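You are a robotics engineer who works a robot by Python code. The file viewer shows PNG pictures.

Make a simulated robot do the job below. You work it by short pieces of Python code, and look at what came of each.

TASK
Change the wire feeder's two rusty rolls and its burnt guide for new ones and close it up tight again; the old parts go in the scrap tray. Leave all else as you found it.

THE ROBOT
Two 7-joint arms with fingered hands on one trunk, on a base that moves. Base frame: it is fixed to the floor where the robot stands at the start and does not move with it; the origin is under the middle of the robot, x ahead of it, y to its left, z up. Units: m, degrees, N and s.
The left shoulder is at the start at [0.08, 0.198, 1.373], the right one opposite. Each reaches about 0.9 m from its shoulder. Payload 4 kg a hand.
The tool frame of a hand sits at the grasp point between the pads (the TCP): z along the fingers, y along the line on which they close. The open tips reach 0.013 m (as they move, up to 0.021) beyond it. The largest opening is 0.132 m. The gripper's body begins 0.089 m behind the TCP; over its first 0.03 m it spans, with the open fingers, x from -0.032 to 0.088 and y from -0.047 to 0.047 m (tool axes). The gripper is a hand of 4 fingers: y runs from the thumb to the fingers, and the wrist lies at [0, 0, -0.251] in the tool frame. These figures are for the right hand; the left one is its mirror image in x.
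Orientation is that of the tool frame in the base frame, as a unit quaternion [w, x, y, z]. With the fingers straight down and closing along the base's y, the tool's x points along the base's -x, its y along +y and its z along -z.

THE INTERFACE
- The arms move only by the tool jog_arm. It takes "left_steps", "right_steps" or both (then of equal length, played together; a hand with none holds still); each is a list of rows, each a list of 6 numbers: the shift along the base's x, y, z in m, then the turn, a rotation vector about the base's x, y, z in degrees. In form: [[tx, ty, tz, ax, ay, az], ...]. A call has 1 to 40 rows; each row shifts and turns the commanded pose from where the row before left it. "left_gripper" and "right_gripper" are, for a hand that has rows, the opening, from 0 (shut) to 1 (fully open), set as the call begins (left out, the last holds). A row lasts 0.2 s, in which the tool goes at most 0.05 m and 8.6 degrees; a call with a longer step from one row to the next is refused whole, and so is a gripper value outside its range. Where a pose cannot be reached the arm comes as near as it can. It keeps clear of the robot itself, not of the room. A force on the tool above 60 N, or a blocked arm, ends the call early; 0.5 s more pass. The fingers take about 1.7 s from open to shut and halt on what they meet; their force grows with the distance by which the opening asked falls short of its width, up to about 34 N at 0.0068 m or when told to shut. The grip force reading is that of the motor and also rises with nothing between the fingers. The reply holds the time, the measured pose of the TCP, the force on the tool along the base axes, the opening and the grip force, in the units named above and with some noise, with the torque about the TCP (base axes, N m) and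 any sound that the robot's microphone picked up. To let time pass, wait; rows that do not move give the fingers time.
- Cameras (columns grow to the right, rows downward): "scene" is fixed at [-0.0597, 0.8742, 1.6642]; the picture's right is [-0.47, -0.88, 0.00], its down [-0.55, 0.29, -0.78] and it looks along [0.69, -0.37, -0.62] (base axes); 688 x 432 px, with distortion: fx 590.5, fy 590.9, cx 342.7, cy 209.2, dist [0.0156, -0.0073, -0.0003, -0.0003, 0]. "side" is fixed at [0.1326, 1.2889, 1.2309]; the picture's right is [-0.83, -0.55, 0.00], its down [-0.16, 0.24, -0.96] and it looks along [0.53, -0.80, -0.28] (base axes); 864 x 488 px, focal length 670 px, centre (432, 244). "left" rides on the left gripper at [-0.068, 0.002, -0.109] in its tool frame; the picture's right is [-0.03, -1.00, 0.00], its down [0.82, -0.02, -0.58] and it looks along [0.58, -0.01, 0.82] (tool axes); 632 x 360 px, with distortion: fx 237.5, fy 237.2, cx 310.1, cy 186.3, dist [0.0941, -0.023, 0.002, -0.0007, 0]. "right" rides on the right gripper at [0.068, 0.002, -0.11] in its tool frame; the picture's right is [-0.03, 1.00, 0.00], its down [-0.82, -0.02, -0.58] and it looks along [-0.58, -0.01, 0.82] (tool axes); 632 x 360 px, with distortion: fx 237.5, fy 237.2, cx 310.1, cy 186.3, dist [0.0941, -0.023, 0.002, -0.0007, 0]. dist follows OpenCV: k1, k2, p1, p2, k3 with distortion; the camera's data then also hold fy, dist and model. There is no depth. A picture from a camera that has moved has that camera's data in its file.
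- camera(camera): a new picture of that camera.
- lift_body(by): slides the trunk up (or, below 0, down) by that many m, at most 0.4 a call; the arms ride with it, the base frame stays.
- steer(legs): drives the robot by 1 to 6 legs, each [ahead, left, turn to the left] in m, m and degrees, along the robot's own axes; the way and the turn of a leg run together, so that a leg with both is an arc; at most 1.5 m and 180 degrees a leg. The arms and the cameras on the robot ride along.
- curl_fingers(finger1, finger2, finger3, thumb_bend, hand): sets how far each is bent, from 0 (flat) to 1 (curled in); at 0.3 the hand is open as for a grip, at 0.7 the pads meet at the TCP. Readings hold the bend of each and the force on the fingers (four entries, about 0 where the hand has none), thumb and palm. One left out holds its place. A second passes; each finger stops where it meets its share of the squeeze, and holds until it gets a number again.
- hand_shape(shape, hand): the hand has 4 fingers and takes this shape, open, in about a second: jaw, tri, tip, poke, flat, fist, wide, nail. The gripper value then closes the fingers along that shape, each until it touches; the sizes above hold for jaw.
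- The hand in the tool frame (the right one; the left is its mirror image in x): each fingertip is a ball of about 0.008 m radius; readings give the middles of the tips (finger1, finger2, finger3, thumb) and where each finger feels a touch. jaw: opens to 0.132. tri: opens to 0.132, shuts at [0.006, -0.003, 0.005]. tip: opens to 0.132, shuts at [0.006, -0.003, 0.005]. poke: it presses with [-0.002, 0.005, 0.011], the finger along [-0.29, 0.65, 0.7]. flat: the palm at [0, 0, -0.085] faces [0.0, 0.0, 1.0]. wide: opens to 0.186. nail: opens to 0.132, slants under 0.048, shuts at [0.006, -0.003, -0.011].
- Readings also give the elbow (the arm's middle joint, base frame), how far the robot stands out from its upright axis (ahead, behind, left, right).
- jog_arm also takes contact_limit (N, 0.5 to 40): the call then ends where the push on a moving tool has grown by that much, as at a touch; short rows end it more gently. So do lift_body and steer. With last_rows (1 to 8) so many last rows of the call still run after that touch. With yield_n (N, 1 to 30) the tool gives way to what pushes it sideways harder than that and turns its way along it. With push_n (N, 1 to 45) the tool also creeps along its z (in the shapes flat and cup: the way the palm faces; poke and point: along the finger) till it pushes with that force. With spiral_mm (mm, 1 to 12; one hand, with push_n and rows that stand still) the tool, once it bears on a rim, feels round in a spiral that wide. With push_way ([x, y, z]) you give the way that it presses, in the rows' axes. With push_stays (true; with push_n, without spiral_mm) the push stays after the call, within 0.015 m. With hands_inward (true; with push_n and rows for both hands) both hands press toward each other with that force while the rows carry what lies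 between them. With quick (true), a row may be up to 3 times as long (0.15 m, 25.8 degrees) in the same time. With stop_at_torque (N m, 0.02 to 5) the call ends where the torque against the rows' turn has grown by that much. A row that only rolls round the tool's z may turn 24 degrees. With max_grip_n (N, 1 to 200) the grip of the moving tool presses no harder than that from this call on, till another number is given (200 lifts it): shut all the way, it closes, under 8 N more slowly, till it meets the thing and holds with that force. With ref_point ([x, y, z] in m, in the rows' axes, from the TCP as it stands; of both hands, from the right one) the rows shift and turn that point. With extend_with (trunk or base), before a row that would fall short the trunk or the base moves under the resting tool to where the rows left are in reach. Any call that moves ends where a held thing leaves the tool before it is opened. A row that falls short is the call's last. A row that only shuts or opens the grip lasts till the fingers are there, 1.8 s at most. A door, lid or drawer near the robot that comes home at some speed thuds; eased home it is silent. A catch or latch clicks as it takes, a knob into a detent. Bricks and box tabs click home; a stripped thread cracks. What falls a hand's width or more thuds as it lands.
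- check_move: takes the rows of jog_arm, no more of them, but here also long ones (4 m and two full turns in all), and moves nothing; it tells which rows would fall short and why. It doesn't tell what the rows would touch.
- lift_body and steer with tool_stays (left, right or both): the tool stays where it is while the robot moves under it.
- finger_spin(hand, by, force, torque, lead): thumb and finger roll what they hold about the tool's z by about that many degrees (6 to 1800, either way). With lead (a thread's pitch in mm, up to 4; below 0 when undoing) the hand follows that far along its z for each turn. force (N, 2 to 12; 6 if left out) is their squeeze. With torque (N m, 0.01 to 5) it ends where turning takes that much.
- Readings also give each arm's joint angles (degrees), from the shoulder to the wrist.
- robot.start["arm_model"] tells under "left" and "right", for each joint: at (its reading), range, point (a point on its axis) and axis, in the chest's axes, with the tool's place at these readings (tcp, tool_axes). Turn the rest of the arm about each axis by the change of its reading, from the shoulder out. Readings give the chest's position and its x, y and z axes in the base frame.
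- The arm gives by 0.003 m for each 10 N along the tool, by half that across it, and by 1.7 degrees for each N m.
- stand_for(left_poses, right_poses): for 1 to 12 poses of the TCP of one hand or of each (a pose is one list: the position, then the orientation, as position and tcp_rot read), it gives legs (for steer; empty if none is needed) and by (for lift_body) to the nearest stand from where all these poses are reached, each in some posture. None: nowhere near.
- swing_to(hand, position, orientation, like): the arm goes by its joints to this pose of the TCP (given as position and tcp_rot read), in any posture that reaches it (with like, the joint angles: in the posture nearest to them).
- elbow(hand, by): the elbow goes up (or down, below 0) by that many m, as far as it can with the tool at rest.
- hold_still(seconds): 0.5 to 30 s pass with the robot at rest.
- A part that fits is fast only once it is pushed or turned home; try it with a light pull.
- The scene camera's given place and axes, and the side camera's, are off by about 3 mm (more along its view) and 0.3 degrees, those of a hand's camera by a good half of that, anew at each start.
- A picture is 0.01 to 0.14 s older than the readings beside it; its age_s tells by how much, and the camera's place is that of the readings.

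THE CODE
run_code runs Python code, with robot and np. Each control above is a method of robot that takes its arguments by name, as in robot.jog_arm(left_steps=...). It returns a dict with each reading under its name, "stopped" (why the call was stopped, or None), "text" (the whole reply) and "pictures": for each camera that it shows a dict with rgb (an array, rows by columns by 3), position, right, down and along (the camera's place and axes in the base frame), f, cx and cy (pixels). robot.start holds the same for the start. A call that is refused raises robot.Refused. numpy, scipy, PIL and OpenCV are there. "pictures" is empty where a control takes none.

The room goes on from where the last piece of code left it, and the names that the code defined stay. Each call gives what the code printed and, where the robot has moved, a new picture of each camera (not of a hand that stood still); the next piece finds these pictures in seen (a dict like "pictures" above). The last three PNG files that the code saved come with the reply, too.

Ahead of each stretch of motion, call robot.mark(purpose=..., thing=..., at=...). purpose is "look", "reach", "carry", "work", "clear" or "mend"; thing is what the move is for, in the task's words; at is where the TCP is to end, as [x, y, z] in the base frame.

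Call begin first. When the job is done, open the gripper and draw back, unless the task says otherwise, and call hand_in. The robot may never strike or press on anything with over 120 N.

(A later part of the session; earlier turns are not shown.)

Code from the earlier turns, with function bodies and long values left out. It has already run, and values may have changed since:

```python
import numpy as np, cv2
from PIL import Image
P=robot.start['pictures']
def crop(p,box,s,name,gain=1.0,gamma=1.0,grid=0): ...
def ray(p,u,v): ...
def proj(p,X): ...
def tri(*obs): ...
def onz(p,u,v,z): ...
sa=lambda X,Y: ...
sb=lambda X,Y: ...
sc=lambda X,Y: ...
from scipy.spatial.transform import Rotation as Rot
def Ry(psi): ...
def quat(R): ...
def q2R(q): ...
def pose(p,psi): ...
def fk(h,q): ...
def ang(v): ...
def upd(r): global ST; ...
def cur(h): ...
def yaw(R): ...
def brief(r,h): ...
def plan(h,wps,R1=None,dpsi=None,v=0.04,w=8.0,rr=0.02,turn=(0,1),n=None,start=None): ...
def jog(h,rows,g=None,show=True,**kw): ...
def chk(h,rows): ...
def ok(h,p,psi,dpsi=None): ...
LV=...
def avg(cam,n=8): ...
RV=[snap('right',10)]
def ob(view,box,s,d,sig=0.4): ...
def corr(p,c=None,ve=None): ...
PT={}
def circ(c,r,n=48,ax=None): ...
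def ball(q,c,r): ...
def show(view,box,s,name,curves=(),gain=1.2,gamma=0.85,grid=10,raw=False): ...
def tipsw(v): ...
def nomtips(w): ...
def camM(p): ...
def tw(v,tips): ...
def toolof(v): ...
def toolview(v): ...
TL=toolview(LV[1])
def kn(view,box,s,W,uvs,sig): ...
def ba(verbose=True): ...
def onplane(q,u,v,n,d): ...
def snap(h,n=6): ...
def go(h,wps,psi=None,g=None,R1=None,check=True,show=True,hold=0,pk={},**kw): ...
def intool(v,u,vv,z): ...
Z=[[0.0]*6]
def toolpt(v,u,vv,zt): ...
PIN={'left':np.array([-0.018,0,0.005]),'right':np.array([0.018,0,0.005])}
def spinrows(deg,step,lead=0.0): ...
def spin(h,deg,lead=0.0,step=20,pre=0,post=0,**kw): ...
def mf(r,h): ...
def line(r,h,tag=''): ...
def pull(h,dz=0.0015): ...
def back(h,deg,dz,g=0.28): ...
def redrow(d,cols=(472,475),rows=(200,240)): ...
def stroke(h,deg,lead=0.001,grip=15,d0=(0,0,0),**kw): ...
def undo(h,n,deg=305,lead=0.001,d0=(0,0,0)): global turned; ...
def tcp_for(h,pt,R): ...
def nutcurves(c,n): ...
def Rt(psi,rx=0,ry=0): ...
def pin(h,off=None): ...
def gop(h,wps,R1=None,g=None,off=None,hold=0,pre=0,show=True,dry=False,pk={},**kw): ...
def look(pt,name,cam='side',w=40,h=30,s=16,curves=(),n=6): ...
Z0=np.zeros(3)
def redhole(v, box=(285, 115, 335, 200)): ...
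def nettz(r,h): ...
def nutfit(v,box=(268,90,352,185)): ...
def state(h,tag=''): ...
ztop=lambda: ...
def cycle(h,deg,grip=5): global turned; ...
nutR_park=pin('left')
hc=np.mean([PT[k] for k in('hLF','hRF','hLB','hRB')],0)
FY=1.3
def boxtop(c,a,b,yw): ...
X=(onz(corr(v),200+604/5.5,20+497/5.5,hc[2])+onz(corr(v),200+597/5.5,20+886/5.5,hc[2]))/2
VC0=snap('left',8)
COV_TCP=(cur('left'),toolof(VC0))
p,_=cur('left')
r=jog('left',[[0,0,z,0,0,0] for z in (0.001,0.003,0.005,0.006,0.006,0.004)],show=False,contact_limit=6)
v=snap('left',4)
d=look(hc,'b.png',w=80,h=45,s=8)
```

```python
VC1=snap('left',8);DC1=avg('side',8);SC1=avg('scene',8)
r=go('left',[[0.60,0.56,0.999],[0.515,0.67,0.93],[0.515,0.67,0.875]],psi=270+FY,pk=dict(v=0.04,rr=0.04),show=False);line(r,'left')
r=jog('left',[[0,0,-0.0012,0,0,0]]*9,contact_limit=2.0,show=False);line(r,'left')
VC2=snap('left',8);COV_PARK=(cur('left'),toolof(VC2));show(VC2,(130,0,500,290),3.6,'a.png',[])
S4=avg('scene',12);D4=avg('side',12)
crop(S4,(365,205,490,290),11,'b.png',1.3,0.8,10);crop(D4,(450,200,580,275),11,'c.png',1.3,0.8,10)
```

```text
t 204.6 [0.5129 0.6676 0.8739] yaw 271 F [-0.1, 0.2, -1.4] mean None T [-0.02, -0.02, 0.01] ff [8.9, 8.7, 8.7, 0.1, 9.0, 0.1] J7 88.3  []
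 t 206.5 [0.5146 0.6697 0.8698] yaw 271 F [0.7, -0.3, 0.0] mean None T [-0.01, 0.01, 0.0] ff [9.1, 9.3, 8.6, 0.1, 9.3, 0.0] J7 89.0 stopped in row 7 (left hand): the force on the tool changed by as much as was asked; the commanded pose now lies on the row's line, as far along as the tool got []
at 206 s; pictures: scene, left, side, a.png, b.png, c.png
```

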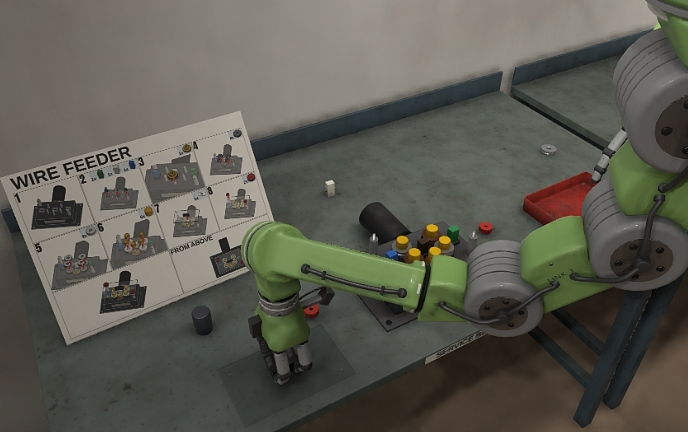

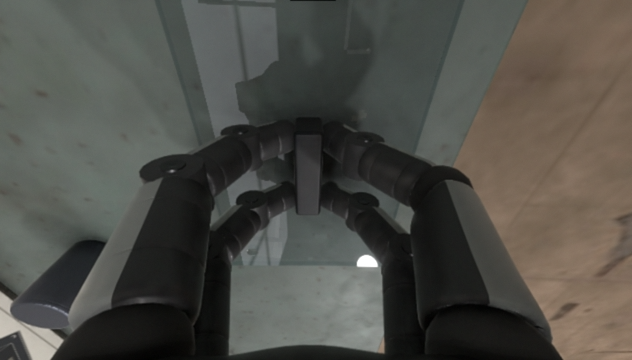

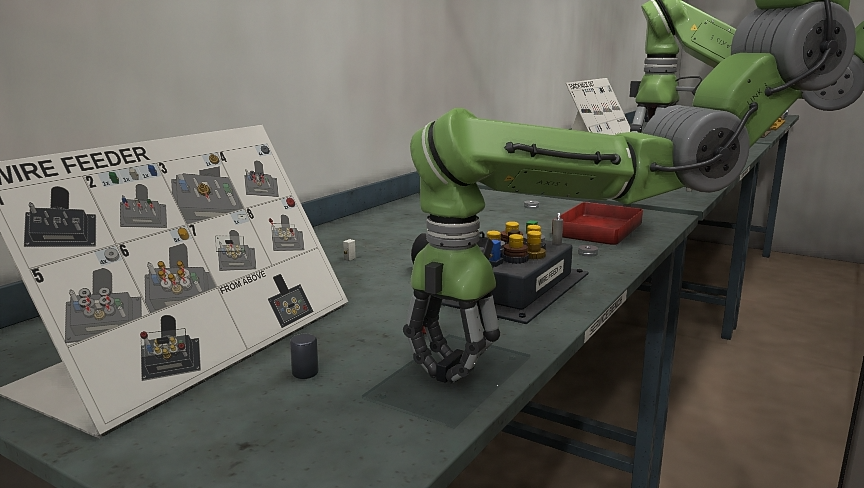

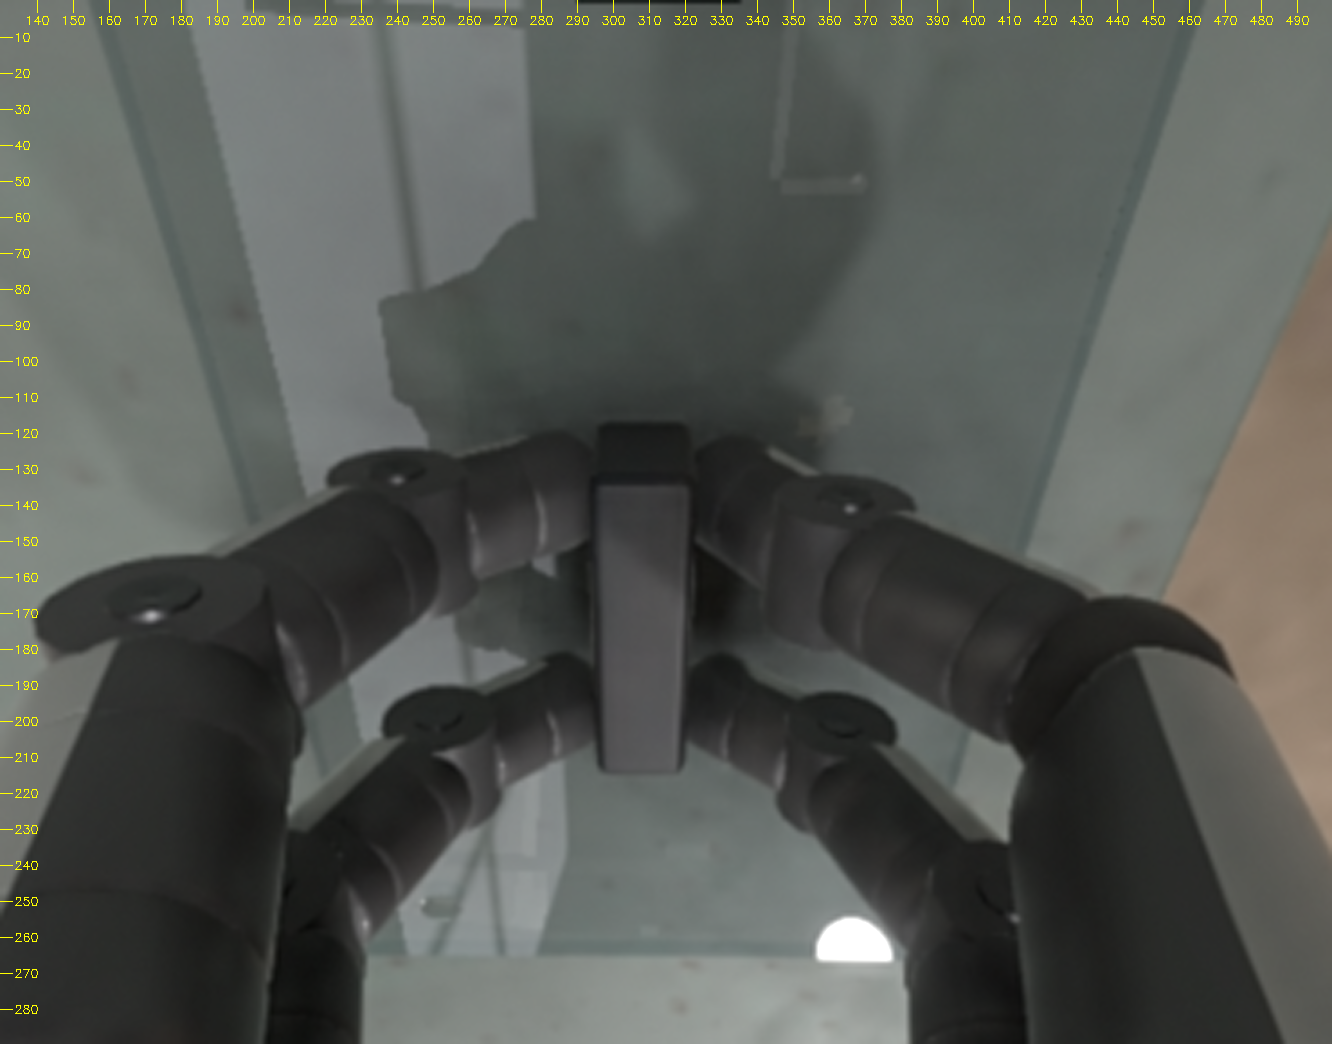

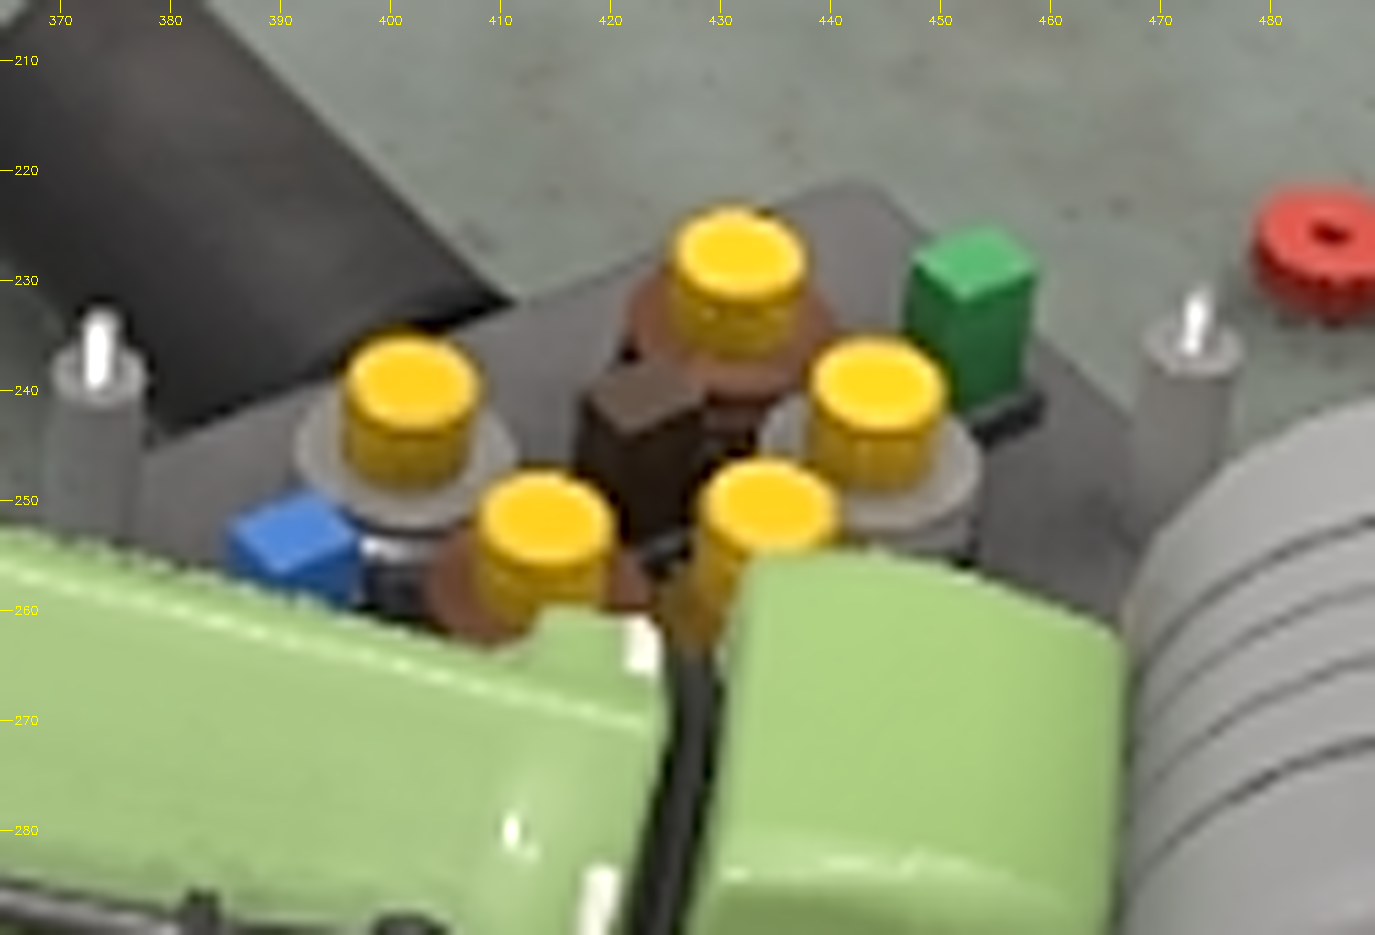

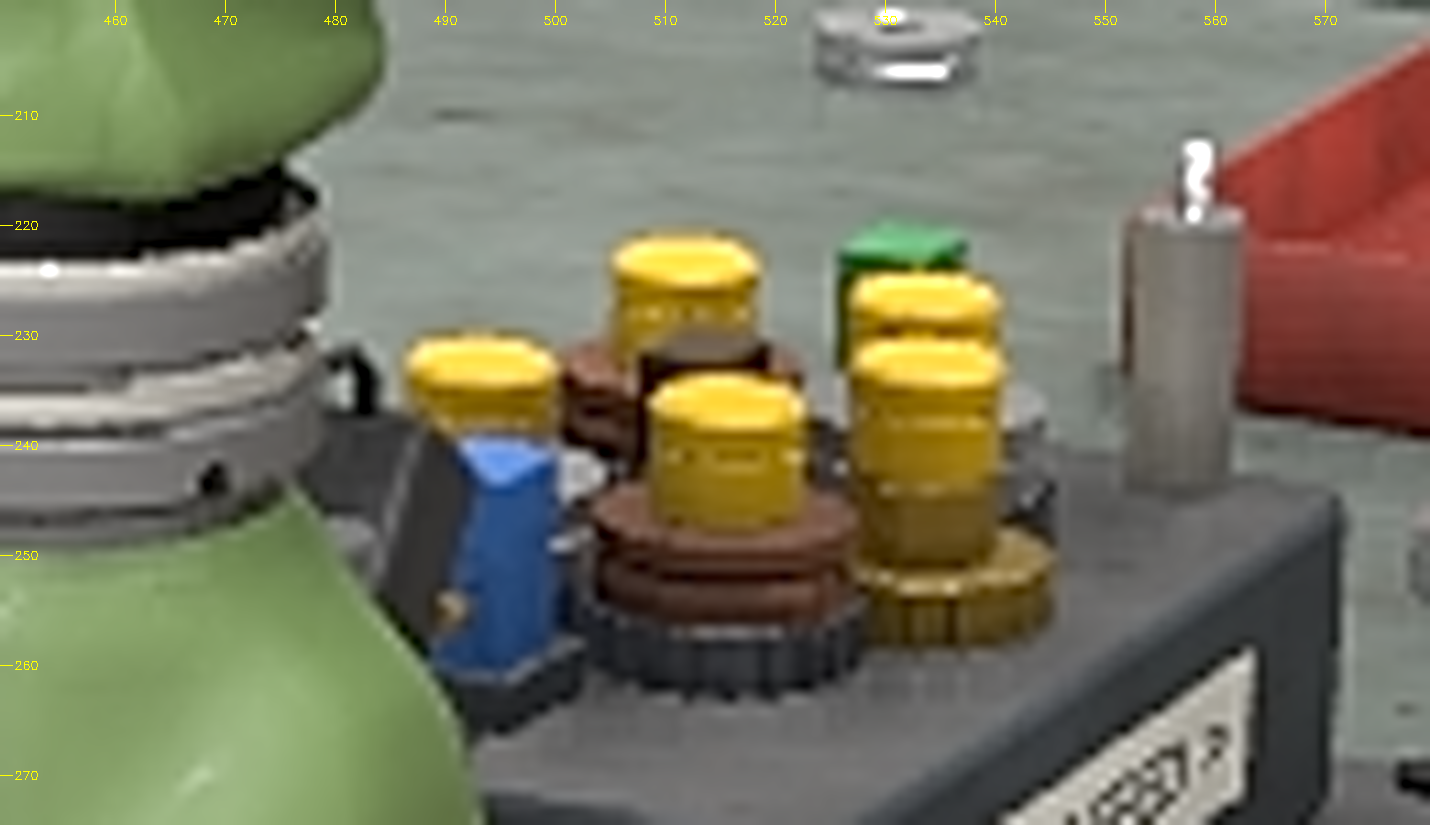

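```python
ob(S4,(365,205),11,dict(capBR=(738,253),burnt=(643,393),studL=(100,318),studR=(1198,293)),0.35)
ob(D4,(450,200),11,dict(capBR=(686,260),burnt=(704,347),studR=(1198,143)),0.35)
ob(LV[-1],(200,20),5.5,dict(capBR=(436,315),capFR=(776,322),capBL=(466,830),capFL=(730,832),blue=(593,1007),studL=(320,1139)),0.6)
ob(LV[2],(200,60),5.5,dict(nutL=(614,628)),0.5)
ob(LV[-2],(200,60),5.5,dict(nutR=(592,486),boltFR=(812,325)),0.5)
print([ (i,toolof(x)[0]) for i,x in enumerate(LV)])
ba()
q=corr(TL)
for nm,(u_,v_),xs in(('open dip',(129,133),-.0275),('open pip',(99,177),-.029),('shut dip',(253.3,130.5),-.0275),('shut pip',(183,165),-.029),('thumb shut dip',(354,136),-.0275),('thumb open dip',(491,137),-.0275)):
    print(nm,onplane(q,u_,v_,[1,0,0],xs))
C=np.mean([PT[k] for k in('capBL','capBR','capFL','capFR')],0)
RF=Rot.from_euler('z',FY,degrees=True).as_matrix()
for k in PT: print(k,(RF.T@(PT[k]-C)*1e3).round(1))
```

```text
[(0, array([0.4576, 0.2797, 1.0358])), (1, array([0.6195, 0.4203, 1.0347])), (2, array([0.632 , 0.434 , 0.9751])), (3, array([0.6329, 0.4804, 1.001 ])), (4, array([0.5545, 0.2667, 0.9968])), (5, array([0.5951, 0.3507, 1.0057]))]
scene [ 1.1444 -0.3042 -2.4168] [ 0.4068 -0.0219 -0.1229]
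side [ 0.8025 -2.4943 -3.7773] [-0.0717  0.0252  0.052 ]
left [1.0002 0.0241 1.8035] [-0.0566 -0.1914  0.1708]
right [-0. -0.  0.] [ 0.  0. -0.]
blue [0.5937 0.421  0.9468] [0.4 0.4 0.5]
boltBL [0.6648 0.4705 0.8591] [0.8 0.7 1.3]
boltFL [0.5197 0.4666 0.8592] [0.7 0.8 1. ]
boltFR [0.5263 0.2309 0.8586] [0.4 0.5 0.7]
burnt [0.5955 0.3508 0.9458] [0.9 1.2 0.9]
capBL [0.6134 0.386  0.9492] [0.4 0.4 0.5]
capBR [0.6157 0.3173 0.9485] [0.4 0.4 0.6]
capFL [0.575  0.3848 0.9488] [0.4 0.4 0.5]
capFR [0.5765 0.3164 0.9485] [0.3 0.3 0.5]
capM [0.5602 0.35   0.9483] [0.4 0.5 0.6]
coverBL [0.6544 0.4506 0.9553] [1.  0.9 1.2]
coverBR [0.6578 0.2544 0.9575] [0.9 0.6 0.8]
coverFR [0.5371 0.2523 0.9561] [1.  0.6 1.2]
green [0.597  0.2812 0.9464] [0.4 0.5 0.6]
guide [0.9178 0.3812 0.8855] [1.4 0.9 1.1]
hLB [0.6013 0.3752 0.978 ] [0.7 0.6 0.9]
hLF [0.5894 0.3745 0.9775] [0.8 0.8 1.2]
hRB [0.6024 0.3271 0.9789] [0.8 0.8 1.2]
hRF [0.5907 0.3263 0.9779] [0.6 0.7 0.9]
nutL [0.6349 0.4344 0.9735] [0.5 0.4 0.6]
nutR [0.5556 0.2678 0.9726] [0.4 0.4 0.5]
roll1 [0.5601 0.1025 0.862 ] [1.1 1.8 1.3]
roll2 [ 0.821  -0.1965  0.8603] [2.7 3.8 2.2]
studL [0.6356 0.434  0.9654] [0.6 0.6 0.8]
studR [0.5546 0.2691 0.9654] [0.9 1.3 0.9]
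rms px 0.2800789655269306 [('side', 'hLF', array([ 1.4, -0. ])), ('left', 'known', array([ 0.1, -1.1])), ('left', 'known', array([ 0.2, -1.1]))]
open dip [-0.0275  0.069  -0.0188]
open pip [-0.029   0.0568 -0.0512]
shut dip [-0.0275  0.0241 -0.0125]
shut pip [-0.029   0.0386 -0.044 ]
thumb shut dip [-0.0275 -0.0173 -0.0161]
thumb open dip [-0.0275 -0.0706 -0.0163]
blue [ 0.1 69.9 -1.9]
boltBL [ 72.3 117.7 -89.6]
boltFL [-72.9 117.1 -89.5]
boltFR [ -71.5 -118.7  -90.1]
capBL [19.  34.4  0.5]
capBR [ 19.8 -34.3  -0.3]
capFL [-19.4  34.2   0.1]
capFR [-19.4 -34.3  -0.2]
capM [-35.   -0.4  -0.5]
coverBL [61.5 98.1  6.5]
coverBR [ 60.5 -98.2   8.8]
coverFR [-60.3 -97.5   7.3]
green [  0.3 -69.9  -2.4]
guide [323.2  22.8 -63.2]
hLB [ 6.7 24.  29.2]
hLF [-5.3 23.5 28.8]
hRB [  6.7 -24.2  30.1]
hRF [ -5.  -24.8  29.1]
nutL [41.7 82.3 24.7]
nutR [-41.4 -82.4  23.8]
roll1 [ -40.7 -247.7  -86.8]
roll2 [ 213.4 -552.6  -88.5]
burnt [ 0.3 -0.3 -3. ]
studL [42.4 81.9 16.7]
studR [-42.4 -81.1  16.6]
at 206 s; pictures: none, as the robot has not moved
```

```python
C=np.array([C[0],C[1],0.0])
def F2B(x,y,z): return C+RF@np.array([x*1e-3,y*1e-3,0])+[0,0,z]
SH=dict(FL=(-19.5,34.3),BL=(19.5,34.3),FR=(-19.5,-34.3),BR=(19.5,-34.3),M=(-35,0))
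ZC,ZR,ZG,ZB,ZGT=0.9488,0.9328,0.9208,0.9108,0.9465
def model(skip=()):
    cs=[]
    for k,(x,y) in SH.items():
        if k in skip: continue
        cs+=[circ(F2B(x,y,ZC),0.0105),circ(F2B(x,y,ZR),0.0105)]
        if k!='M': cs+=[circ(F2B(x,y,ZR),0.018),circ(F2B(x,y,ZG),0.018)]
    for y in(-70,0,70): cs.append(boxtop(F2B(0,y,ZGT),0.007,0.008,FY))
    return cs
show(D4,(480,215,555,270),19,'a.png',[c for c in model(('BL','FR','BR','M'))]+[circ(F2B(*SH['FL'],ZB),0.02)],1.3,0.8,5)
show(LV[5],(240,0,390,220),6,'b.png',model())
# --- clearance search, feeder frame, mm; z in mm above 900
def finger(y,thumb=False):
    dip=np.array([np.interp(y,[7,31.3,74],[24,44.8,69.5]),np.interp(y,[7,31.3,74],[-12.5,-14.5,-18.8])])
    if thumb: dip=np.array([np.interp(y,[7,31.3,74],[20,40.5,70]),np.interp(y,[7,31.3,74],[-16,-17,-17])])
    pip=np.array([np.interp(y,[7,31.3,74],[38.6,51.4,56.8]),np.interp(y,[7,31.3,74],[-44,-47.3,-51])])
    tip=np.array([y,5.]);P_=[tip+(dip-tip)*t for t in np.linspace(0,1,8)]+[dip+(pip-dip)*t for t in np.linspace(0.15,1,6)]
    return np.array(P_),np.r_[np.linspace(7,8.5,8),[9]*6]
def obst(skip):
    O=[]
    for k,(x,y) in SH.items():
        if 'cap'+k not in skip: O.append(('cap'+k,'c',x,y,10.7,32.8,48.8))
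        if k=='M': O+=[('hub','c',x,y,9.5,20,33),('gearM','c',x,y,17,10,20.8)]
        else:
            if 'roll'+k not in skip: O.append(('roll'+k,'c',x,y,18,20.8,32.8))
            O.append(('gear'+k,'c',x,y,20.5,10,20.8))
    for k,y in(('green',-70),('guide',0),('blue',70)):
        if k not in skip: O+=[(k,'b',0,y,(7,8),10,46.5),(k+'tube','b',0,y,(2.5,12),24,29)]
        O.append((k+'socket','b',0,y,(10.5,11.5),10,17))
    O+=[('postL','c',42,82,7.5,10,55),('postR','c',-42,-82,7.5,10,55),('studL','c',42,82,2.5,10,66),('studR','c',-42,-82,2.5,10,66)]
    return O
def dist(Pts,rad,O):
    best=(1e9,'')
    for nm,kind,x,y,s,z0,z1 in O:
        dz=np.maximum(z0-Pts[:,2],Pts[:,2]-z1)
        if kind=='c': dr=np.hypot(Pts[:,0]-x,Pts[:,1]-y)-s
        else:
            a=abs(Pts[:,0]-x)-s[0];b=abs(Pts[:,1]-y)-s[1];dr=np.hypot(np.maximum(a,0),np.maximum(b,0))+np.minimum(np.maximum(a,b),0)
        d=np.hypot(np.maximum(dr,0),np.maximum(dz,0))+np.minimum(np.maximum(dr,dz),0)-rad
        if d.min()<best[0]: best=(round(float(d.min()),1),nm)
    return best
def fclear(c,zc,a,side,pair,y,O,thumb=False):
    """a: heading (deg) from the pinch to the idle pair; side +1 = left of that heading; pair 0 pinch, 1 idle"""
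    e=np.array([np.cos(np.radians(a)),np.sin(np.radians(a))]);n=np.array([-e[1],e[0]])*side
    P_,rad=finger(y,thumb);XY=np.array(c)+36*pair*e+np.outer(P_[:,0],n)
    return dist(np.c_[XY,zc-(P_[:,1]-5)],rad,O)
def report(nm,c,zc,yp,skip,angs,hand):
    O=obst(skip);print(nm)
    for a in angs:
        # thumb is on the left of the heading for the left hand, on the right for the right hand
        ts=1 if hand=='left' else -1
        pc=[min(fclear(c,zc,a,s,0,y,O,s==ts) for y in(yp,yp+3,yp+6)) for s in(1,-1)]
        idle=[]
        for s in(1,-1):
            ys=np.arange(6,75,4.);cl=[fclear(c,zc,a,s,1,y,O)[0] for y in ys];idle.append(' '.join('%2d'%min(x,9) for x in np.floor(cl)))
        print(' a',a,pc);print('     L',idle[0]);print('     R',idle[1])
print('     y',' '.join('%2d'%y for y in np.arange(6,75,4)))
report('guide (right)',(0,0),40,14,['guide'],[0],'right')
report('roll FL (right)',SH['FL'],27,24,['guide','capFL','rollFL','x'],[15,25,35,45,195,205,215],'right')
report('roll BR (right)',SH['BR'],27,24,['guide','capBR','rollBR'],[15,25,35,45],'right')
report('cap FL (left)',SH['FL'],42,16.5,['guide','capFL'],[15,25,35,45,60,120,150,195,210],'left')
report('cap BR (left)',SH['BR'],42,16.5,['guide','capBR'],[0,15,25,35,45],'left')
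```

```text
y  6 10 14 18 22 26 30 34 38 42 46 50 54 58 62 66 70 74
guide (right)
 a 0 [(1.9, 'capFL'), (2.5, 'rollBR')]
     L  3  2  1 -1 -2 -2 -2 -2 -1  0  0  1  3  6  5  2 -2 -5
     R  3  2  1 -1 -2 -2 -2 -2 -1  0  0  1  3  6  9  9  9  9
roll FL (right)
 a 15 [(0.1, 'gearFL'), (0.1, 'gearFL')]
     L -9 -8 -8 -9 -9 -9 -8 -8 -5 -5 -1  2  6  9  9  9  9  9
     R -13 -13 -13 -13 -13 -9 -5 -1  2  6  6  3  1 -2 -4 -6 -8 -9
 a 25 [(0.1, 'gearFL'), (0.1, 'gearFL')]
     L -12 -13 -13 -12 -13 -12 -9 -9 -5 -1  3  7  9  9  9  9  9  9
     R -15 -14 -13 -13 -13 -13 -12 -8 -4  0  3  7  9  9  7  6  5  4
 a 35 [(0.1, 'gearFL'), (0.1, 'gearFL')]
     L -15 -15 -14 -14 -12 -9 -6 -2  2  6  9  9  9  9  9  9  9  9
     R -15 -15 -14 -13 -13 -13 -13 -13 -9 -5 -1  2  6  9  9  9  9  9
 a 45 [(0.1, 'gearFL'), (0.1, 'gearFL')]
     L -13 -12 -11 -8 -5 -2  1  5  8  9  9  9  9  9  9  9  9  9
     R -10 -11 -11 -13 -13 -13 -13 -13 -12 -9 -5 -1  2  5  9  9  9  9
 a 195 [(0.1, 'gearFL'), (0.1, 'gearFL')]
     L -8 -8 -7 -7 -7 -6 -6 -4 -2 -1  0 -2 -4 -6 -7 -7 -7 -6
     R  9  9  9  9  9  9  9  9  9  9  9  9  9  9  9  9  9  9
 a 205 [(0.1, 'gearFL'), (0.1, 'gearFL')]
     L -12 -12 -12 -11 -10 -9 -8 -5 -4 -7 -9 -11 -13 -13 -13 -13 -13 -12
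     R  8  9  9  9  9  9  9  9  9  9  9  9  9  9  9  9  9  9
 a 215 [(0.1, 'gearFL'), (0.1, 'gearFL')]
     L -15 -15 -13 -13 -12 -9 -7 -9 -11 -12 -13 -15 -15 -14 -13 -13 -11 -8
     R  3  6  9  9  9  9  9  9  9  9  9  9  9  9  9  9  9  9
roll BR (right)
 a 15 [(0.1, 'gearBR'), (0.1, 'gearBR')]
     L  9  9  9  9  9  9  8  6  4  2  0 -2 -4 -6 -7 -7 -7 -6
     R  9  9  9  9  9  9  9  9  9  9  9  9  9  9  9  9  9  9
 a 25 [(0.1, 'gearBR'), (0.1, 'gearBR')]
     L  9  9  9  8  5  2 -1 -3 -4 -7 -9 -11 -13 -13 -13 -13 -13 -12
     R  9  9  9  9  9  9  9  9  9  9  9  9  9  9  9  9  9  9
 a 35 [(0.1, 'gearBR'), (0.1, 'gearBR')]
     L  9  7  4  1 -2 -5 -7 -9 -11 -12 -13 -15 -15 -14 -13 -13 -11 -8
     R  9  9  9  9  9  9  9  9  9  9  9  9  9  9  9  9  9  9
 a 45 [(0.1, 'gearBR'), (0.1, 'gearBR')]
     L  5  3  1 -2 -4 -5 -7 -8 -10 -11 -13 -13 -12 -10 -7 -7 -9 -10
     R  9  9  9  9  9  9  9  9  9  9  9  9  9  9  9  9  9  9
cap FL (left)
 a 15 [(2.2, 'rollFL'), (2.2, 'rollFL')]
     L -2 -3 -4 -5 -6 -7 -8 -8 -5 -1  3  6  9  9  9  9  9  9
     R -14 -14 -14 -10 -6 -2  2  4  6  9  9  8  6  4  2  1 -1 -2
 a 25 [(2.2, 'rollFL'), (2.2, 'rollFL')]
     L -5 -7 -8 -10 -11 -12 -9 -5 -1  2  6  9  9  9  9  9  9  9
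     R -10 -12 -14 -14 -13 -9 -5 -1  2  4  7  9  9  9  9  9  8  8
 a 35 [(2.2, 'rollFL'), (2.2, 'rollFL')]
     L -8 -10 -12 -12 -12 -9 -6 -2  2  6  9  9  9  9  9  9  9  9
     R -7 -10 -11 -12 -14 -13 -10 -6 -2  2  4  6  9  9  9  9  9  9
 a 45 [(2.2, 'rollFL'), (2.2, 'rollFL')]
     L -10 -12 -11 -8 -5 -2  1  5  9  9  9  9  9  9  9  9  9  9
     R -4 -5 -7 -9 -9 -10 -9 -8 -5 -1  2  4  6  9  9  9  9  9
 a 60 [(2.2, 'rollFL'), (1.9, 'capBL')]
     L -8 -4 -1  3  6  9  9  9  9  9  9  9  9  9  9  9  9  9
     R -8 -6 -2  0 -1 -2 -2 -2 -1  0  2  3  5  7  9  9  9  9
 a 120 [(2.2, 'rollFL'), (1.9, 'capBL')]
     L  9  9  9  9  9  9  9  9  9  9  9  9  9  9  9  9  9  9
     R  7  6  3  1 -1 -3 -3 -3 -1  1  3  5  7  9  9  9  9  9
 a 150 [(-5.6, 'capM'), (-3.2, 'blue')]
     L  9  9  9  9  9  9  9  9  9  9  9  9  9  9  9  9  9  9
     R  9  9  9  9  9  9  9  9  9  9  9  9  9  9  9  9  9  9
 a 195 [(2.2, 'rollFL'), (2.2, 'rollFL')]
     L -1 -2 -4 -6 -6 -6 -6 -5 -3  0  3  4  3  1  0  0  0  1
     R  9  9  9  9  9  9  9  9  9  9  9  9  9  9  9  9  9  9
 a 210 [(2.2, 'rollFL'), (2.2, 'rollFL')]
     L -7 -10 -11 -12 -13 -11 -8 -5 -2 -5 -7 -10 -12 -14 -14 -11 -8 -5
     R  9  9  9  9  9  9  9  9  9  9  9  9  9  9  9  9  9  9
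cap BR (left)
 a 0 [(2.2, 'rollBR'), (2.2, 'rollBR')]
     L  9  9  9  9  9  9  9  9  9  9  9  9  9  9  9  9  9  9
     R  9  9  9  9  9  9  9  9  9  9  9  9  9  9  9  9  9  9
 a 15 [(2.2, 'rollBR'), (2.2, 'rollBR')]
     L  9  9  9  9  9  9  9  9  9  8  6  4  3  1  0  0  0  1
     R  9  9  9  9  9  9  9  9  9  9  9  9  9  9  9  9  9  9
 a 25 [(2.2, 'rollBR'), (2.2, 'rollBR')]
     L  9  9  9  9  9  8  6  4  2 -1 -3 -6 -8 -10 -11 -10 -8 -6
     R  9  9  9  9  9  9  9  9  9  9  9  9  9  9  9  9  9  9
 a 35 [(2.2, 'rollBR'), (2.2, 'rollBR')]
     L  9  9  9  8  6  3  1 -2 -4 -6 -9 -11 -14 -14 -11 -8 -5 -2
     R  9  9  9  9  9  9  9  9  9  9  9  9  9  9  9  9  9  9
 a 45 [(2.2, 'rollBR'), (2.2, 'rollBR')]
     L  9  9  7  5  3  1 -1 -3 -4 -5 -6 -6 -4 -2  0  0 -2 -3
     R  9  9  9  9  9  9  9  9  9  9  9  9  9  9  9  9  9  9
at 206 s; pictures: a.png, b.png
```

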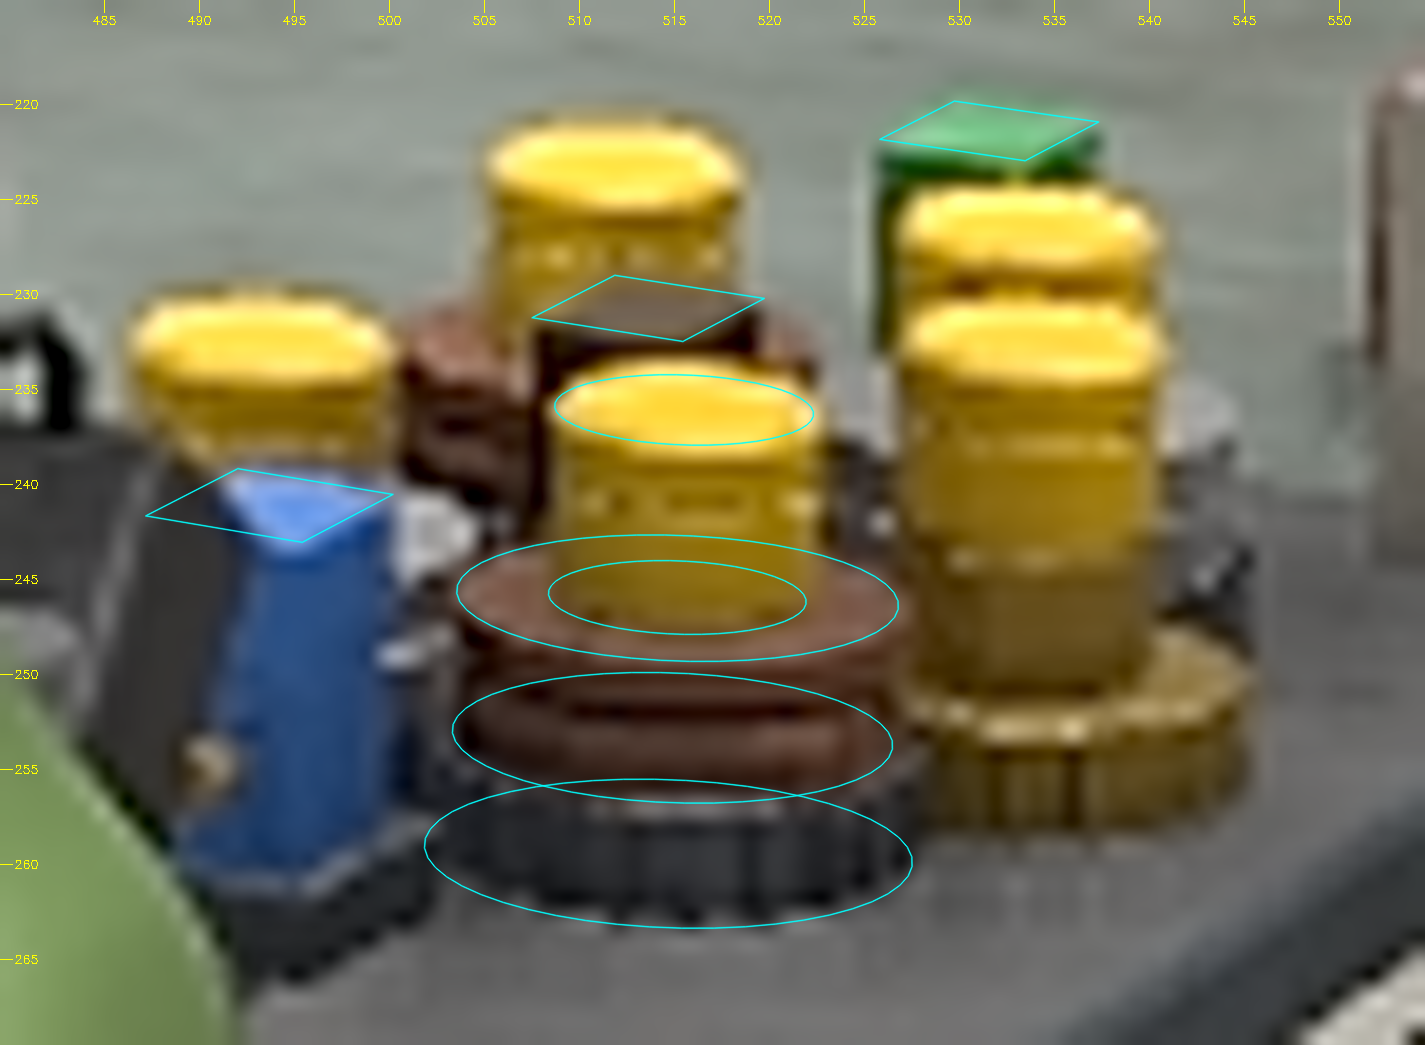

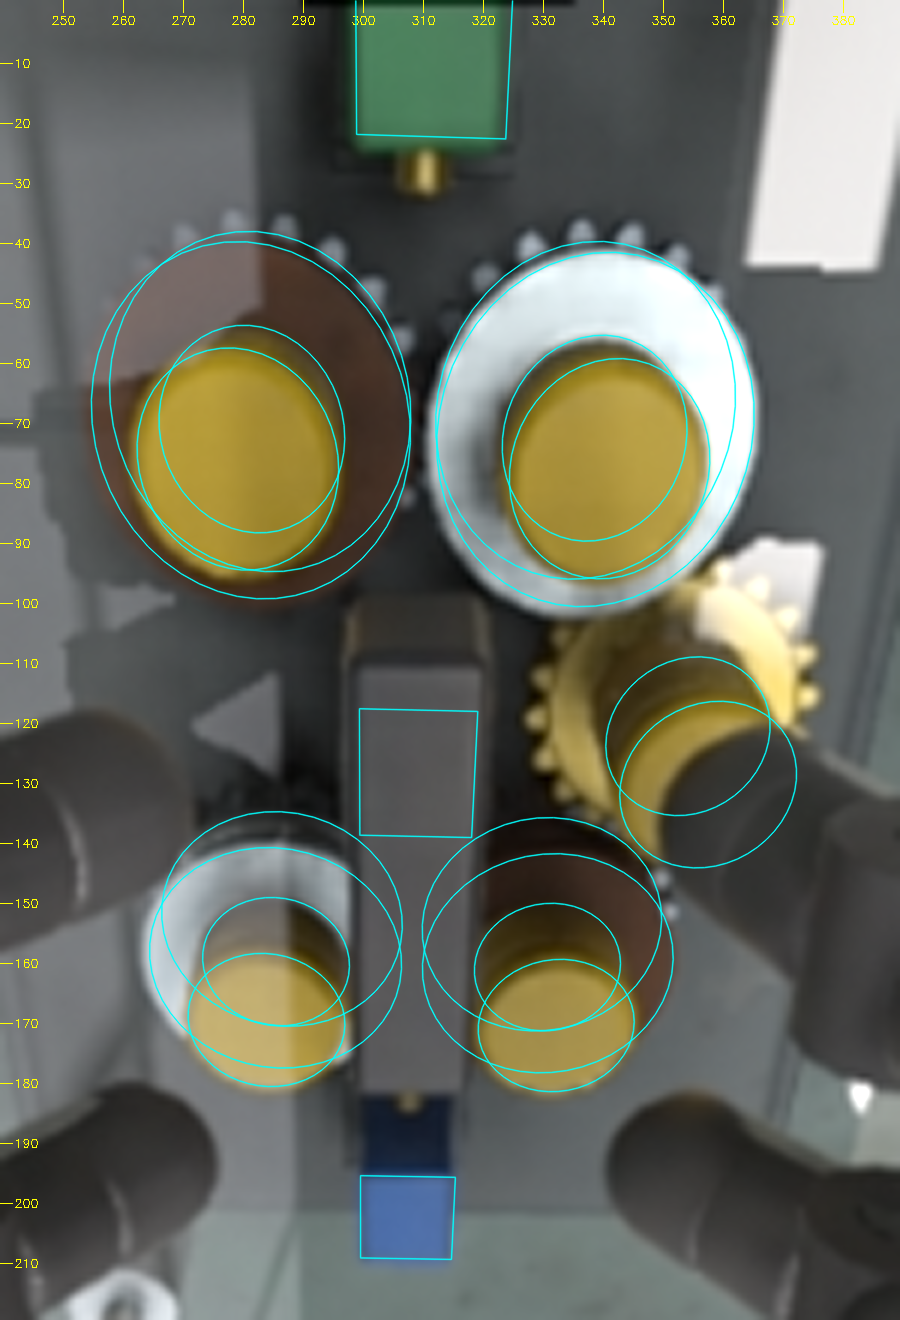

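```python
def rows_pin(h,wps,R1=None,off=None,pre=0,**pk):
    off=PIN[h] if off is None else np.array(off)
    p0,R0=cur(h);rows=plan(h,wps,R1,start=(p0+R0@off,R0),**pk);out=[];R=R0.copy()
    for r_ in rows:
        Rn=Rot.from_rotvec(r_[3:],degrees=True).as_matrix()@R
        out.append([float(x) for x in np.array(r_[:3])-(Rn-R)@off]+list(r_[3:]));R=Rn
    return Z*pre+out
def both(L,R,gl=None,gr=None,dry=False,**kw):
    n=max(len(L),len(R));L=L+Z*(n-len(L));R=R+Z*(n-len(R))
    t=robot.check_move(left_steps=L,right_steps=R)['text']
    if 'would fall short' in t or dry:
        print(n,'rows',t)
        if dry: return
        raise RuntimeError('reach')
    a={}
    if gl is not None: a['left_gripper']=gl
    if gr is not None: a['right_gripper']=gr
    r=upd(robot.jog_arm(left_steps=L,right_steps=R,**a,**kw));line(r,'left','L');line(r,'right','R');return r
G0=F2B(0,0,0.94)
robot.mark(purpose='reach',thing="the burnt guide",at=tcp_for('right',G0,Ry(FY)).tolist())
L=rows_pin('left',[cur('left')[0]+[0,0,0.045]],off=Z0,pre=3,v=0.012)
Rr=rows_pin('right',[[0.59,0.27,1.015],F2B(0,0,0.988)],Ry(FY),v=0.04,rr=0.05)
r=both(L,Rr,gl=0.3,gr=0.75)
r=upd(robot.curl_fingers(finger1=0.62,thumb_bend=0.62,hand='right'));brief(r,'right');print(r['right_bend'])
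v=snap('right',8);RV.append(v);show(v,(170,10,450,240),5,'a.png',model()+[ball(corr(v),c,0.008) for c in tipsw(v)])
```

```text
L t 210.2 [0.5144 0.6696 0.9149] yaw 271 F [0.0, 0.4, -0.7] mean None T [-0.01, 0.02, 0.01] ff [0.1, 0.1, 0.0, 0.0, 0.0, 0.1] J7 81.8  []
R t 210.2 [0.6134 0.3509 0.9932] yaw 1 F [-0.3, -0.2, -0.7] mean None T [0.01, -0.02, 0.04] ff [0.0, 0.0, 0.1, 0.1, 0.0, 0.0] J7 84.3  []
right t 211.1 p [0.6134 0.3508 0.9931] yaw 0.9 z [-0.002 -0.    -1.   ] F [0.0, 0.3, 0.2] T [0.05, 0.02, 0.0] w 0.0288 gf 0.0 stop None
   ff [0.0, 0.0, 0.0, 0.1, 0.0, 0.1] tips [[0.0183, 0.0219, 0.0056], [-0.018, 0.0584, 0.0046], [-0.0174, -0.0583, 0.0048], [0.0179, -0.0202, 0.005]] J [-47.5, 32.9, 21.6, 53.4, 127.8, 137.7, 84.3]
   > left_mean force: [-0.1, 0.07, 0.12]
   > right_mean force: [0.2, 0.16, 0.08]
[0.61, 0.4, 0.4, 0.62]
at 211 s; pictures: scene, right, left, side, a.png
```

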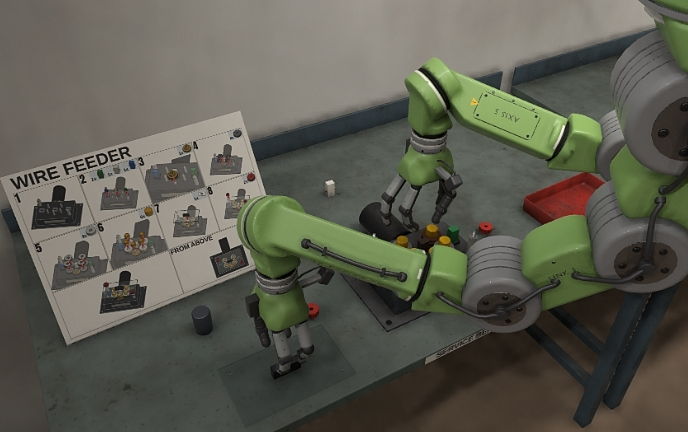

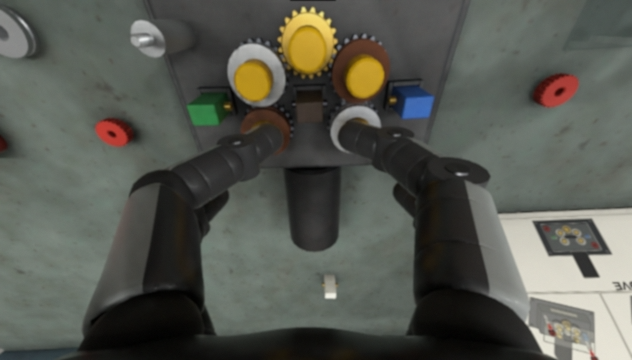

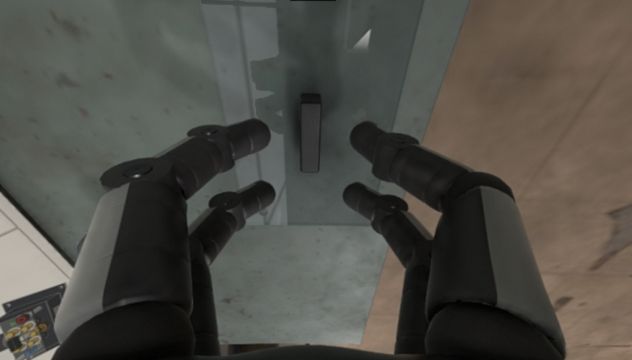

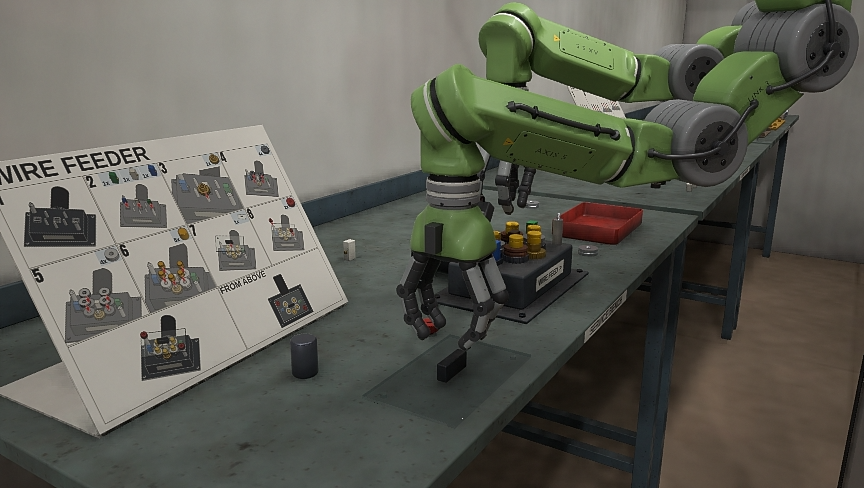

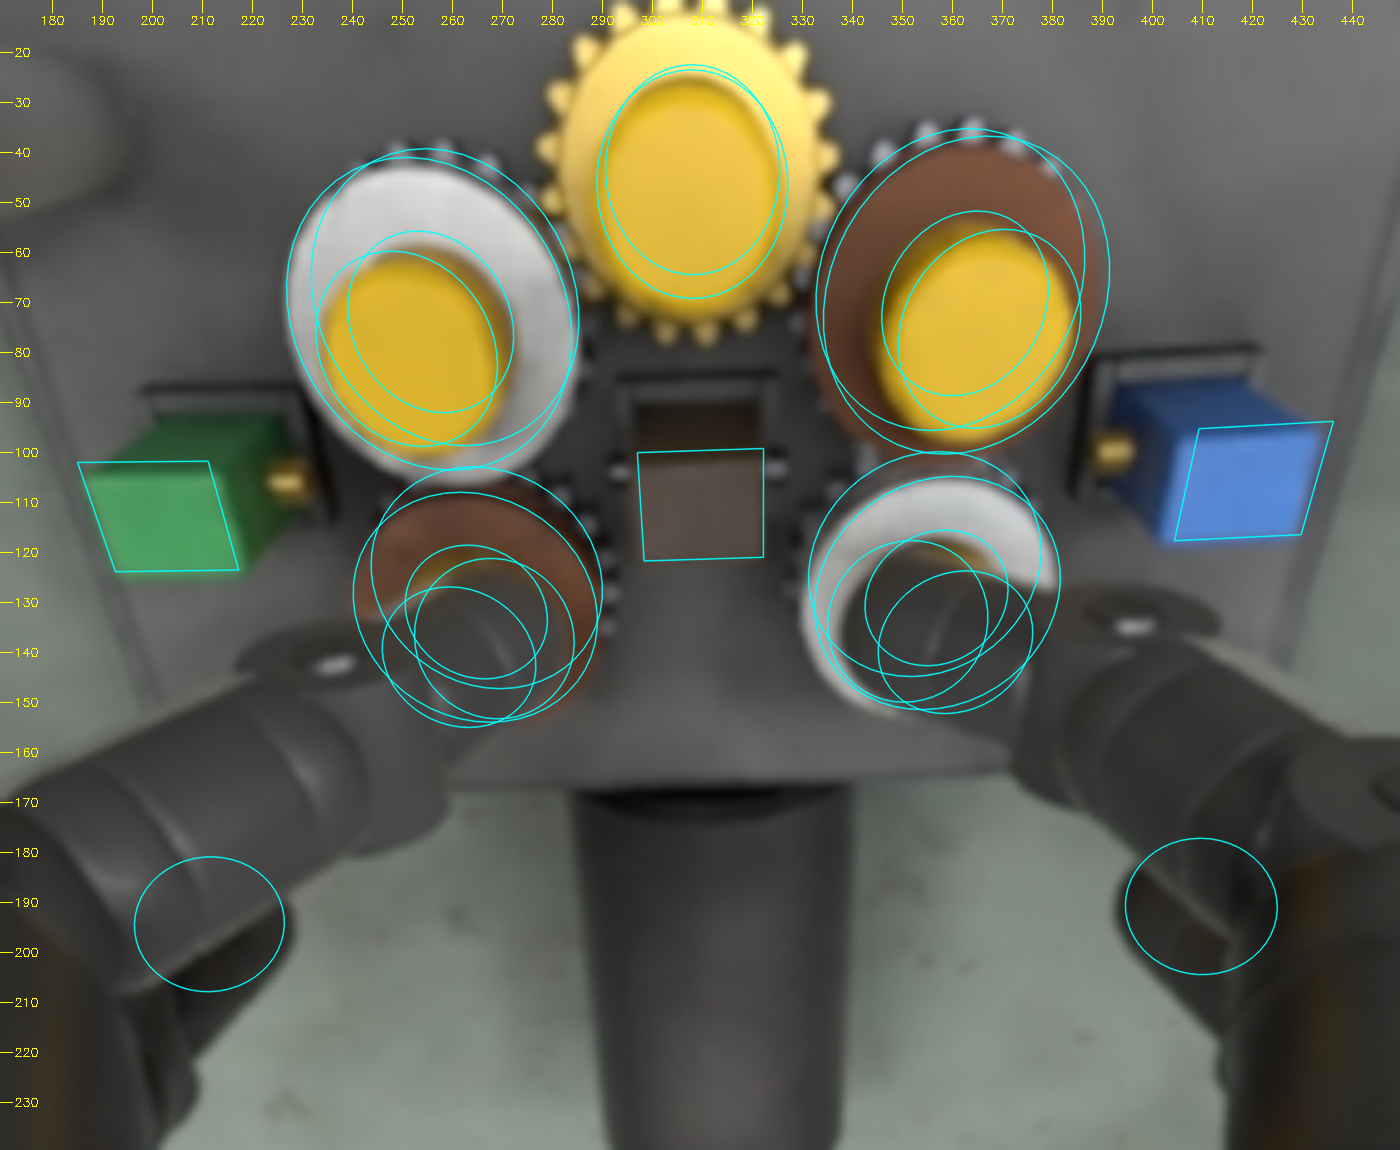

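```python
TR=toolview(RV[0]);TL0=toolview(P['left']|{'cam':'left'})
def planeimg(tv,xs,sign,ys,zs,s=14):
    Y,Zz=np.meshgrid(np.arange(ys[0],ys[1],1/s),np.arange(zs[0],zs[1],1/s))
    X=np.stack([np.full(Y.size,sign*xs),Y.ravel(),Zz.ravel()],1)*1e-3
    uv=proj(corr(tv),X).reshape(*Y.shape,2).astype(np.float32)-0.5
    im=tv['rgbf'] if 'rgbf' in tv else tv['rgb'].astype(np.float32)
    return np.clip(255*(cv2.remap(im,uv[...,0],uv[...,1],cv2.INTER_CUBIC).clip(0)*1.5/255)**0.7,0,255).astype(np.uint8)
crop(TR,(80,105,240,225),8,'a.png',1.7,0.7,10);crop(TR,(400,105,560,225),8,'b.png',1.7,0.7,10)
crop(TL0,(80,105,240,225),8,'t1.png',1.6,0.7,10);crop(TL0,(400,105,560,225),8,'t2.png',1.6,0.7,10)
Image.fromarray(np.hstack([np.array(Image.open('t1.png')),np.array(Image.open('t2.png'))])).resize((1920,720)).save('c.png')
Image.open('a.png').save('a.png');Image.open('b.png').save('b.png');Image.open('c.png').save('c.png')
```

```text
at 211 s; pictures: a.png, b.png, c.png
```

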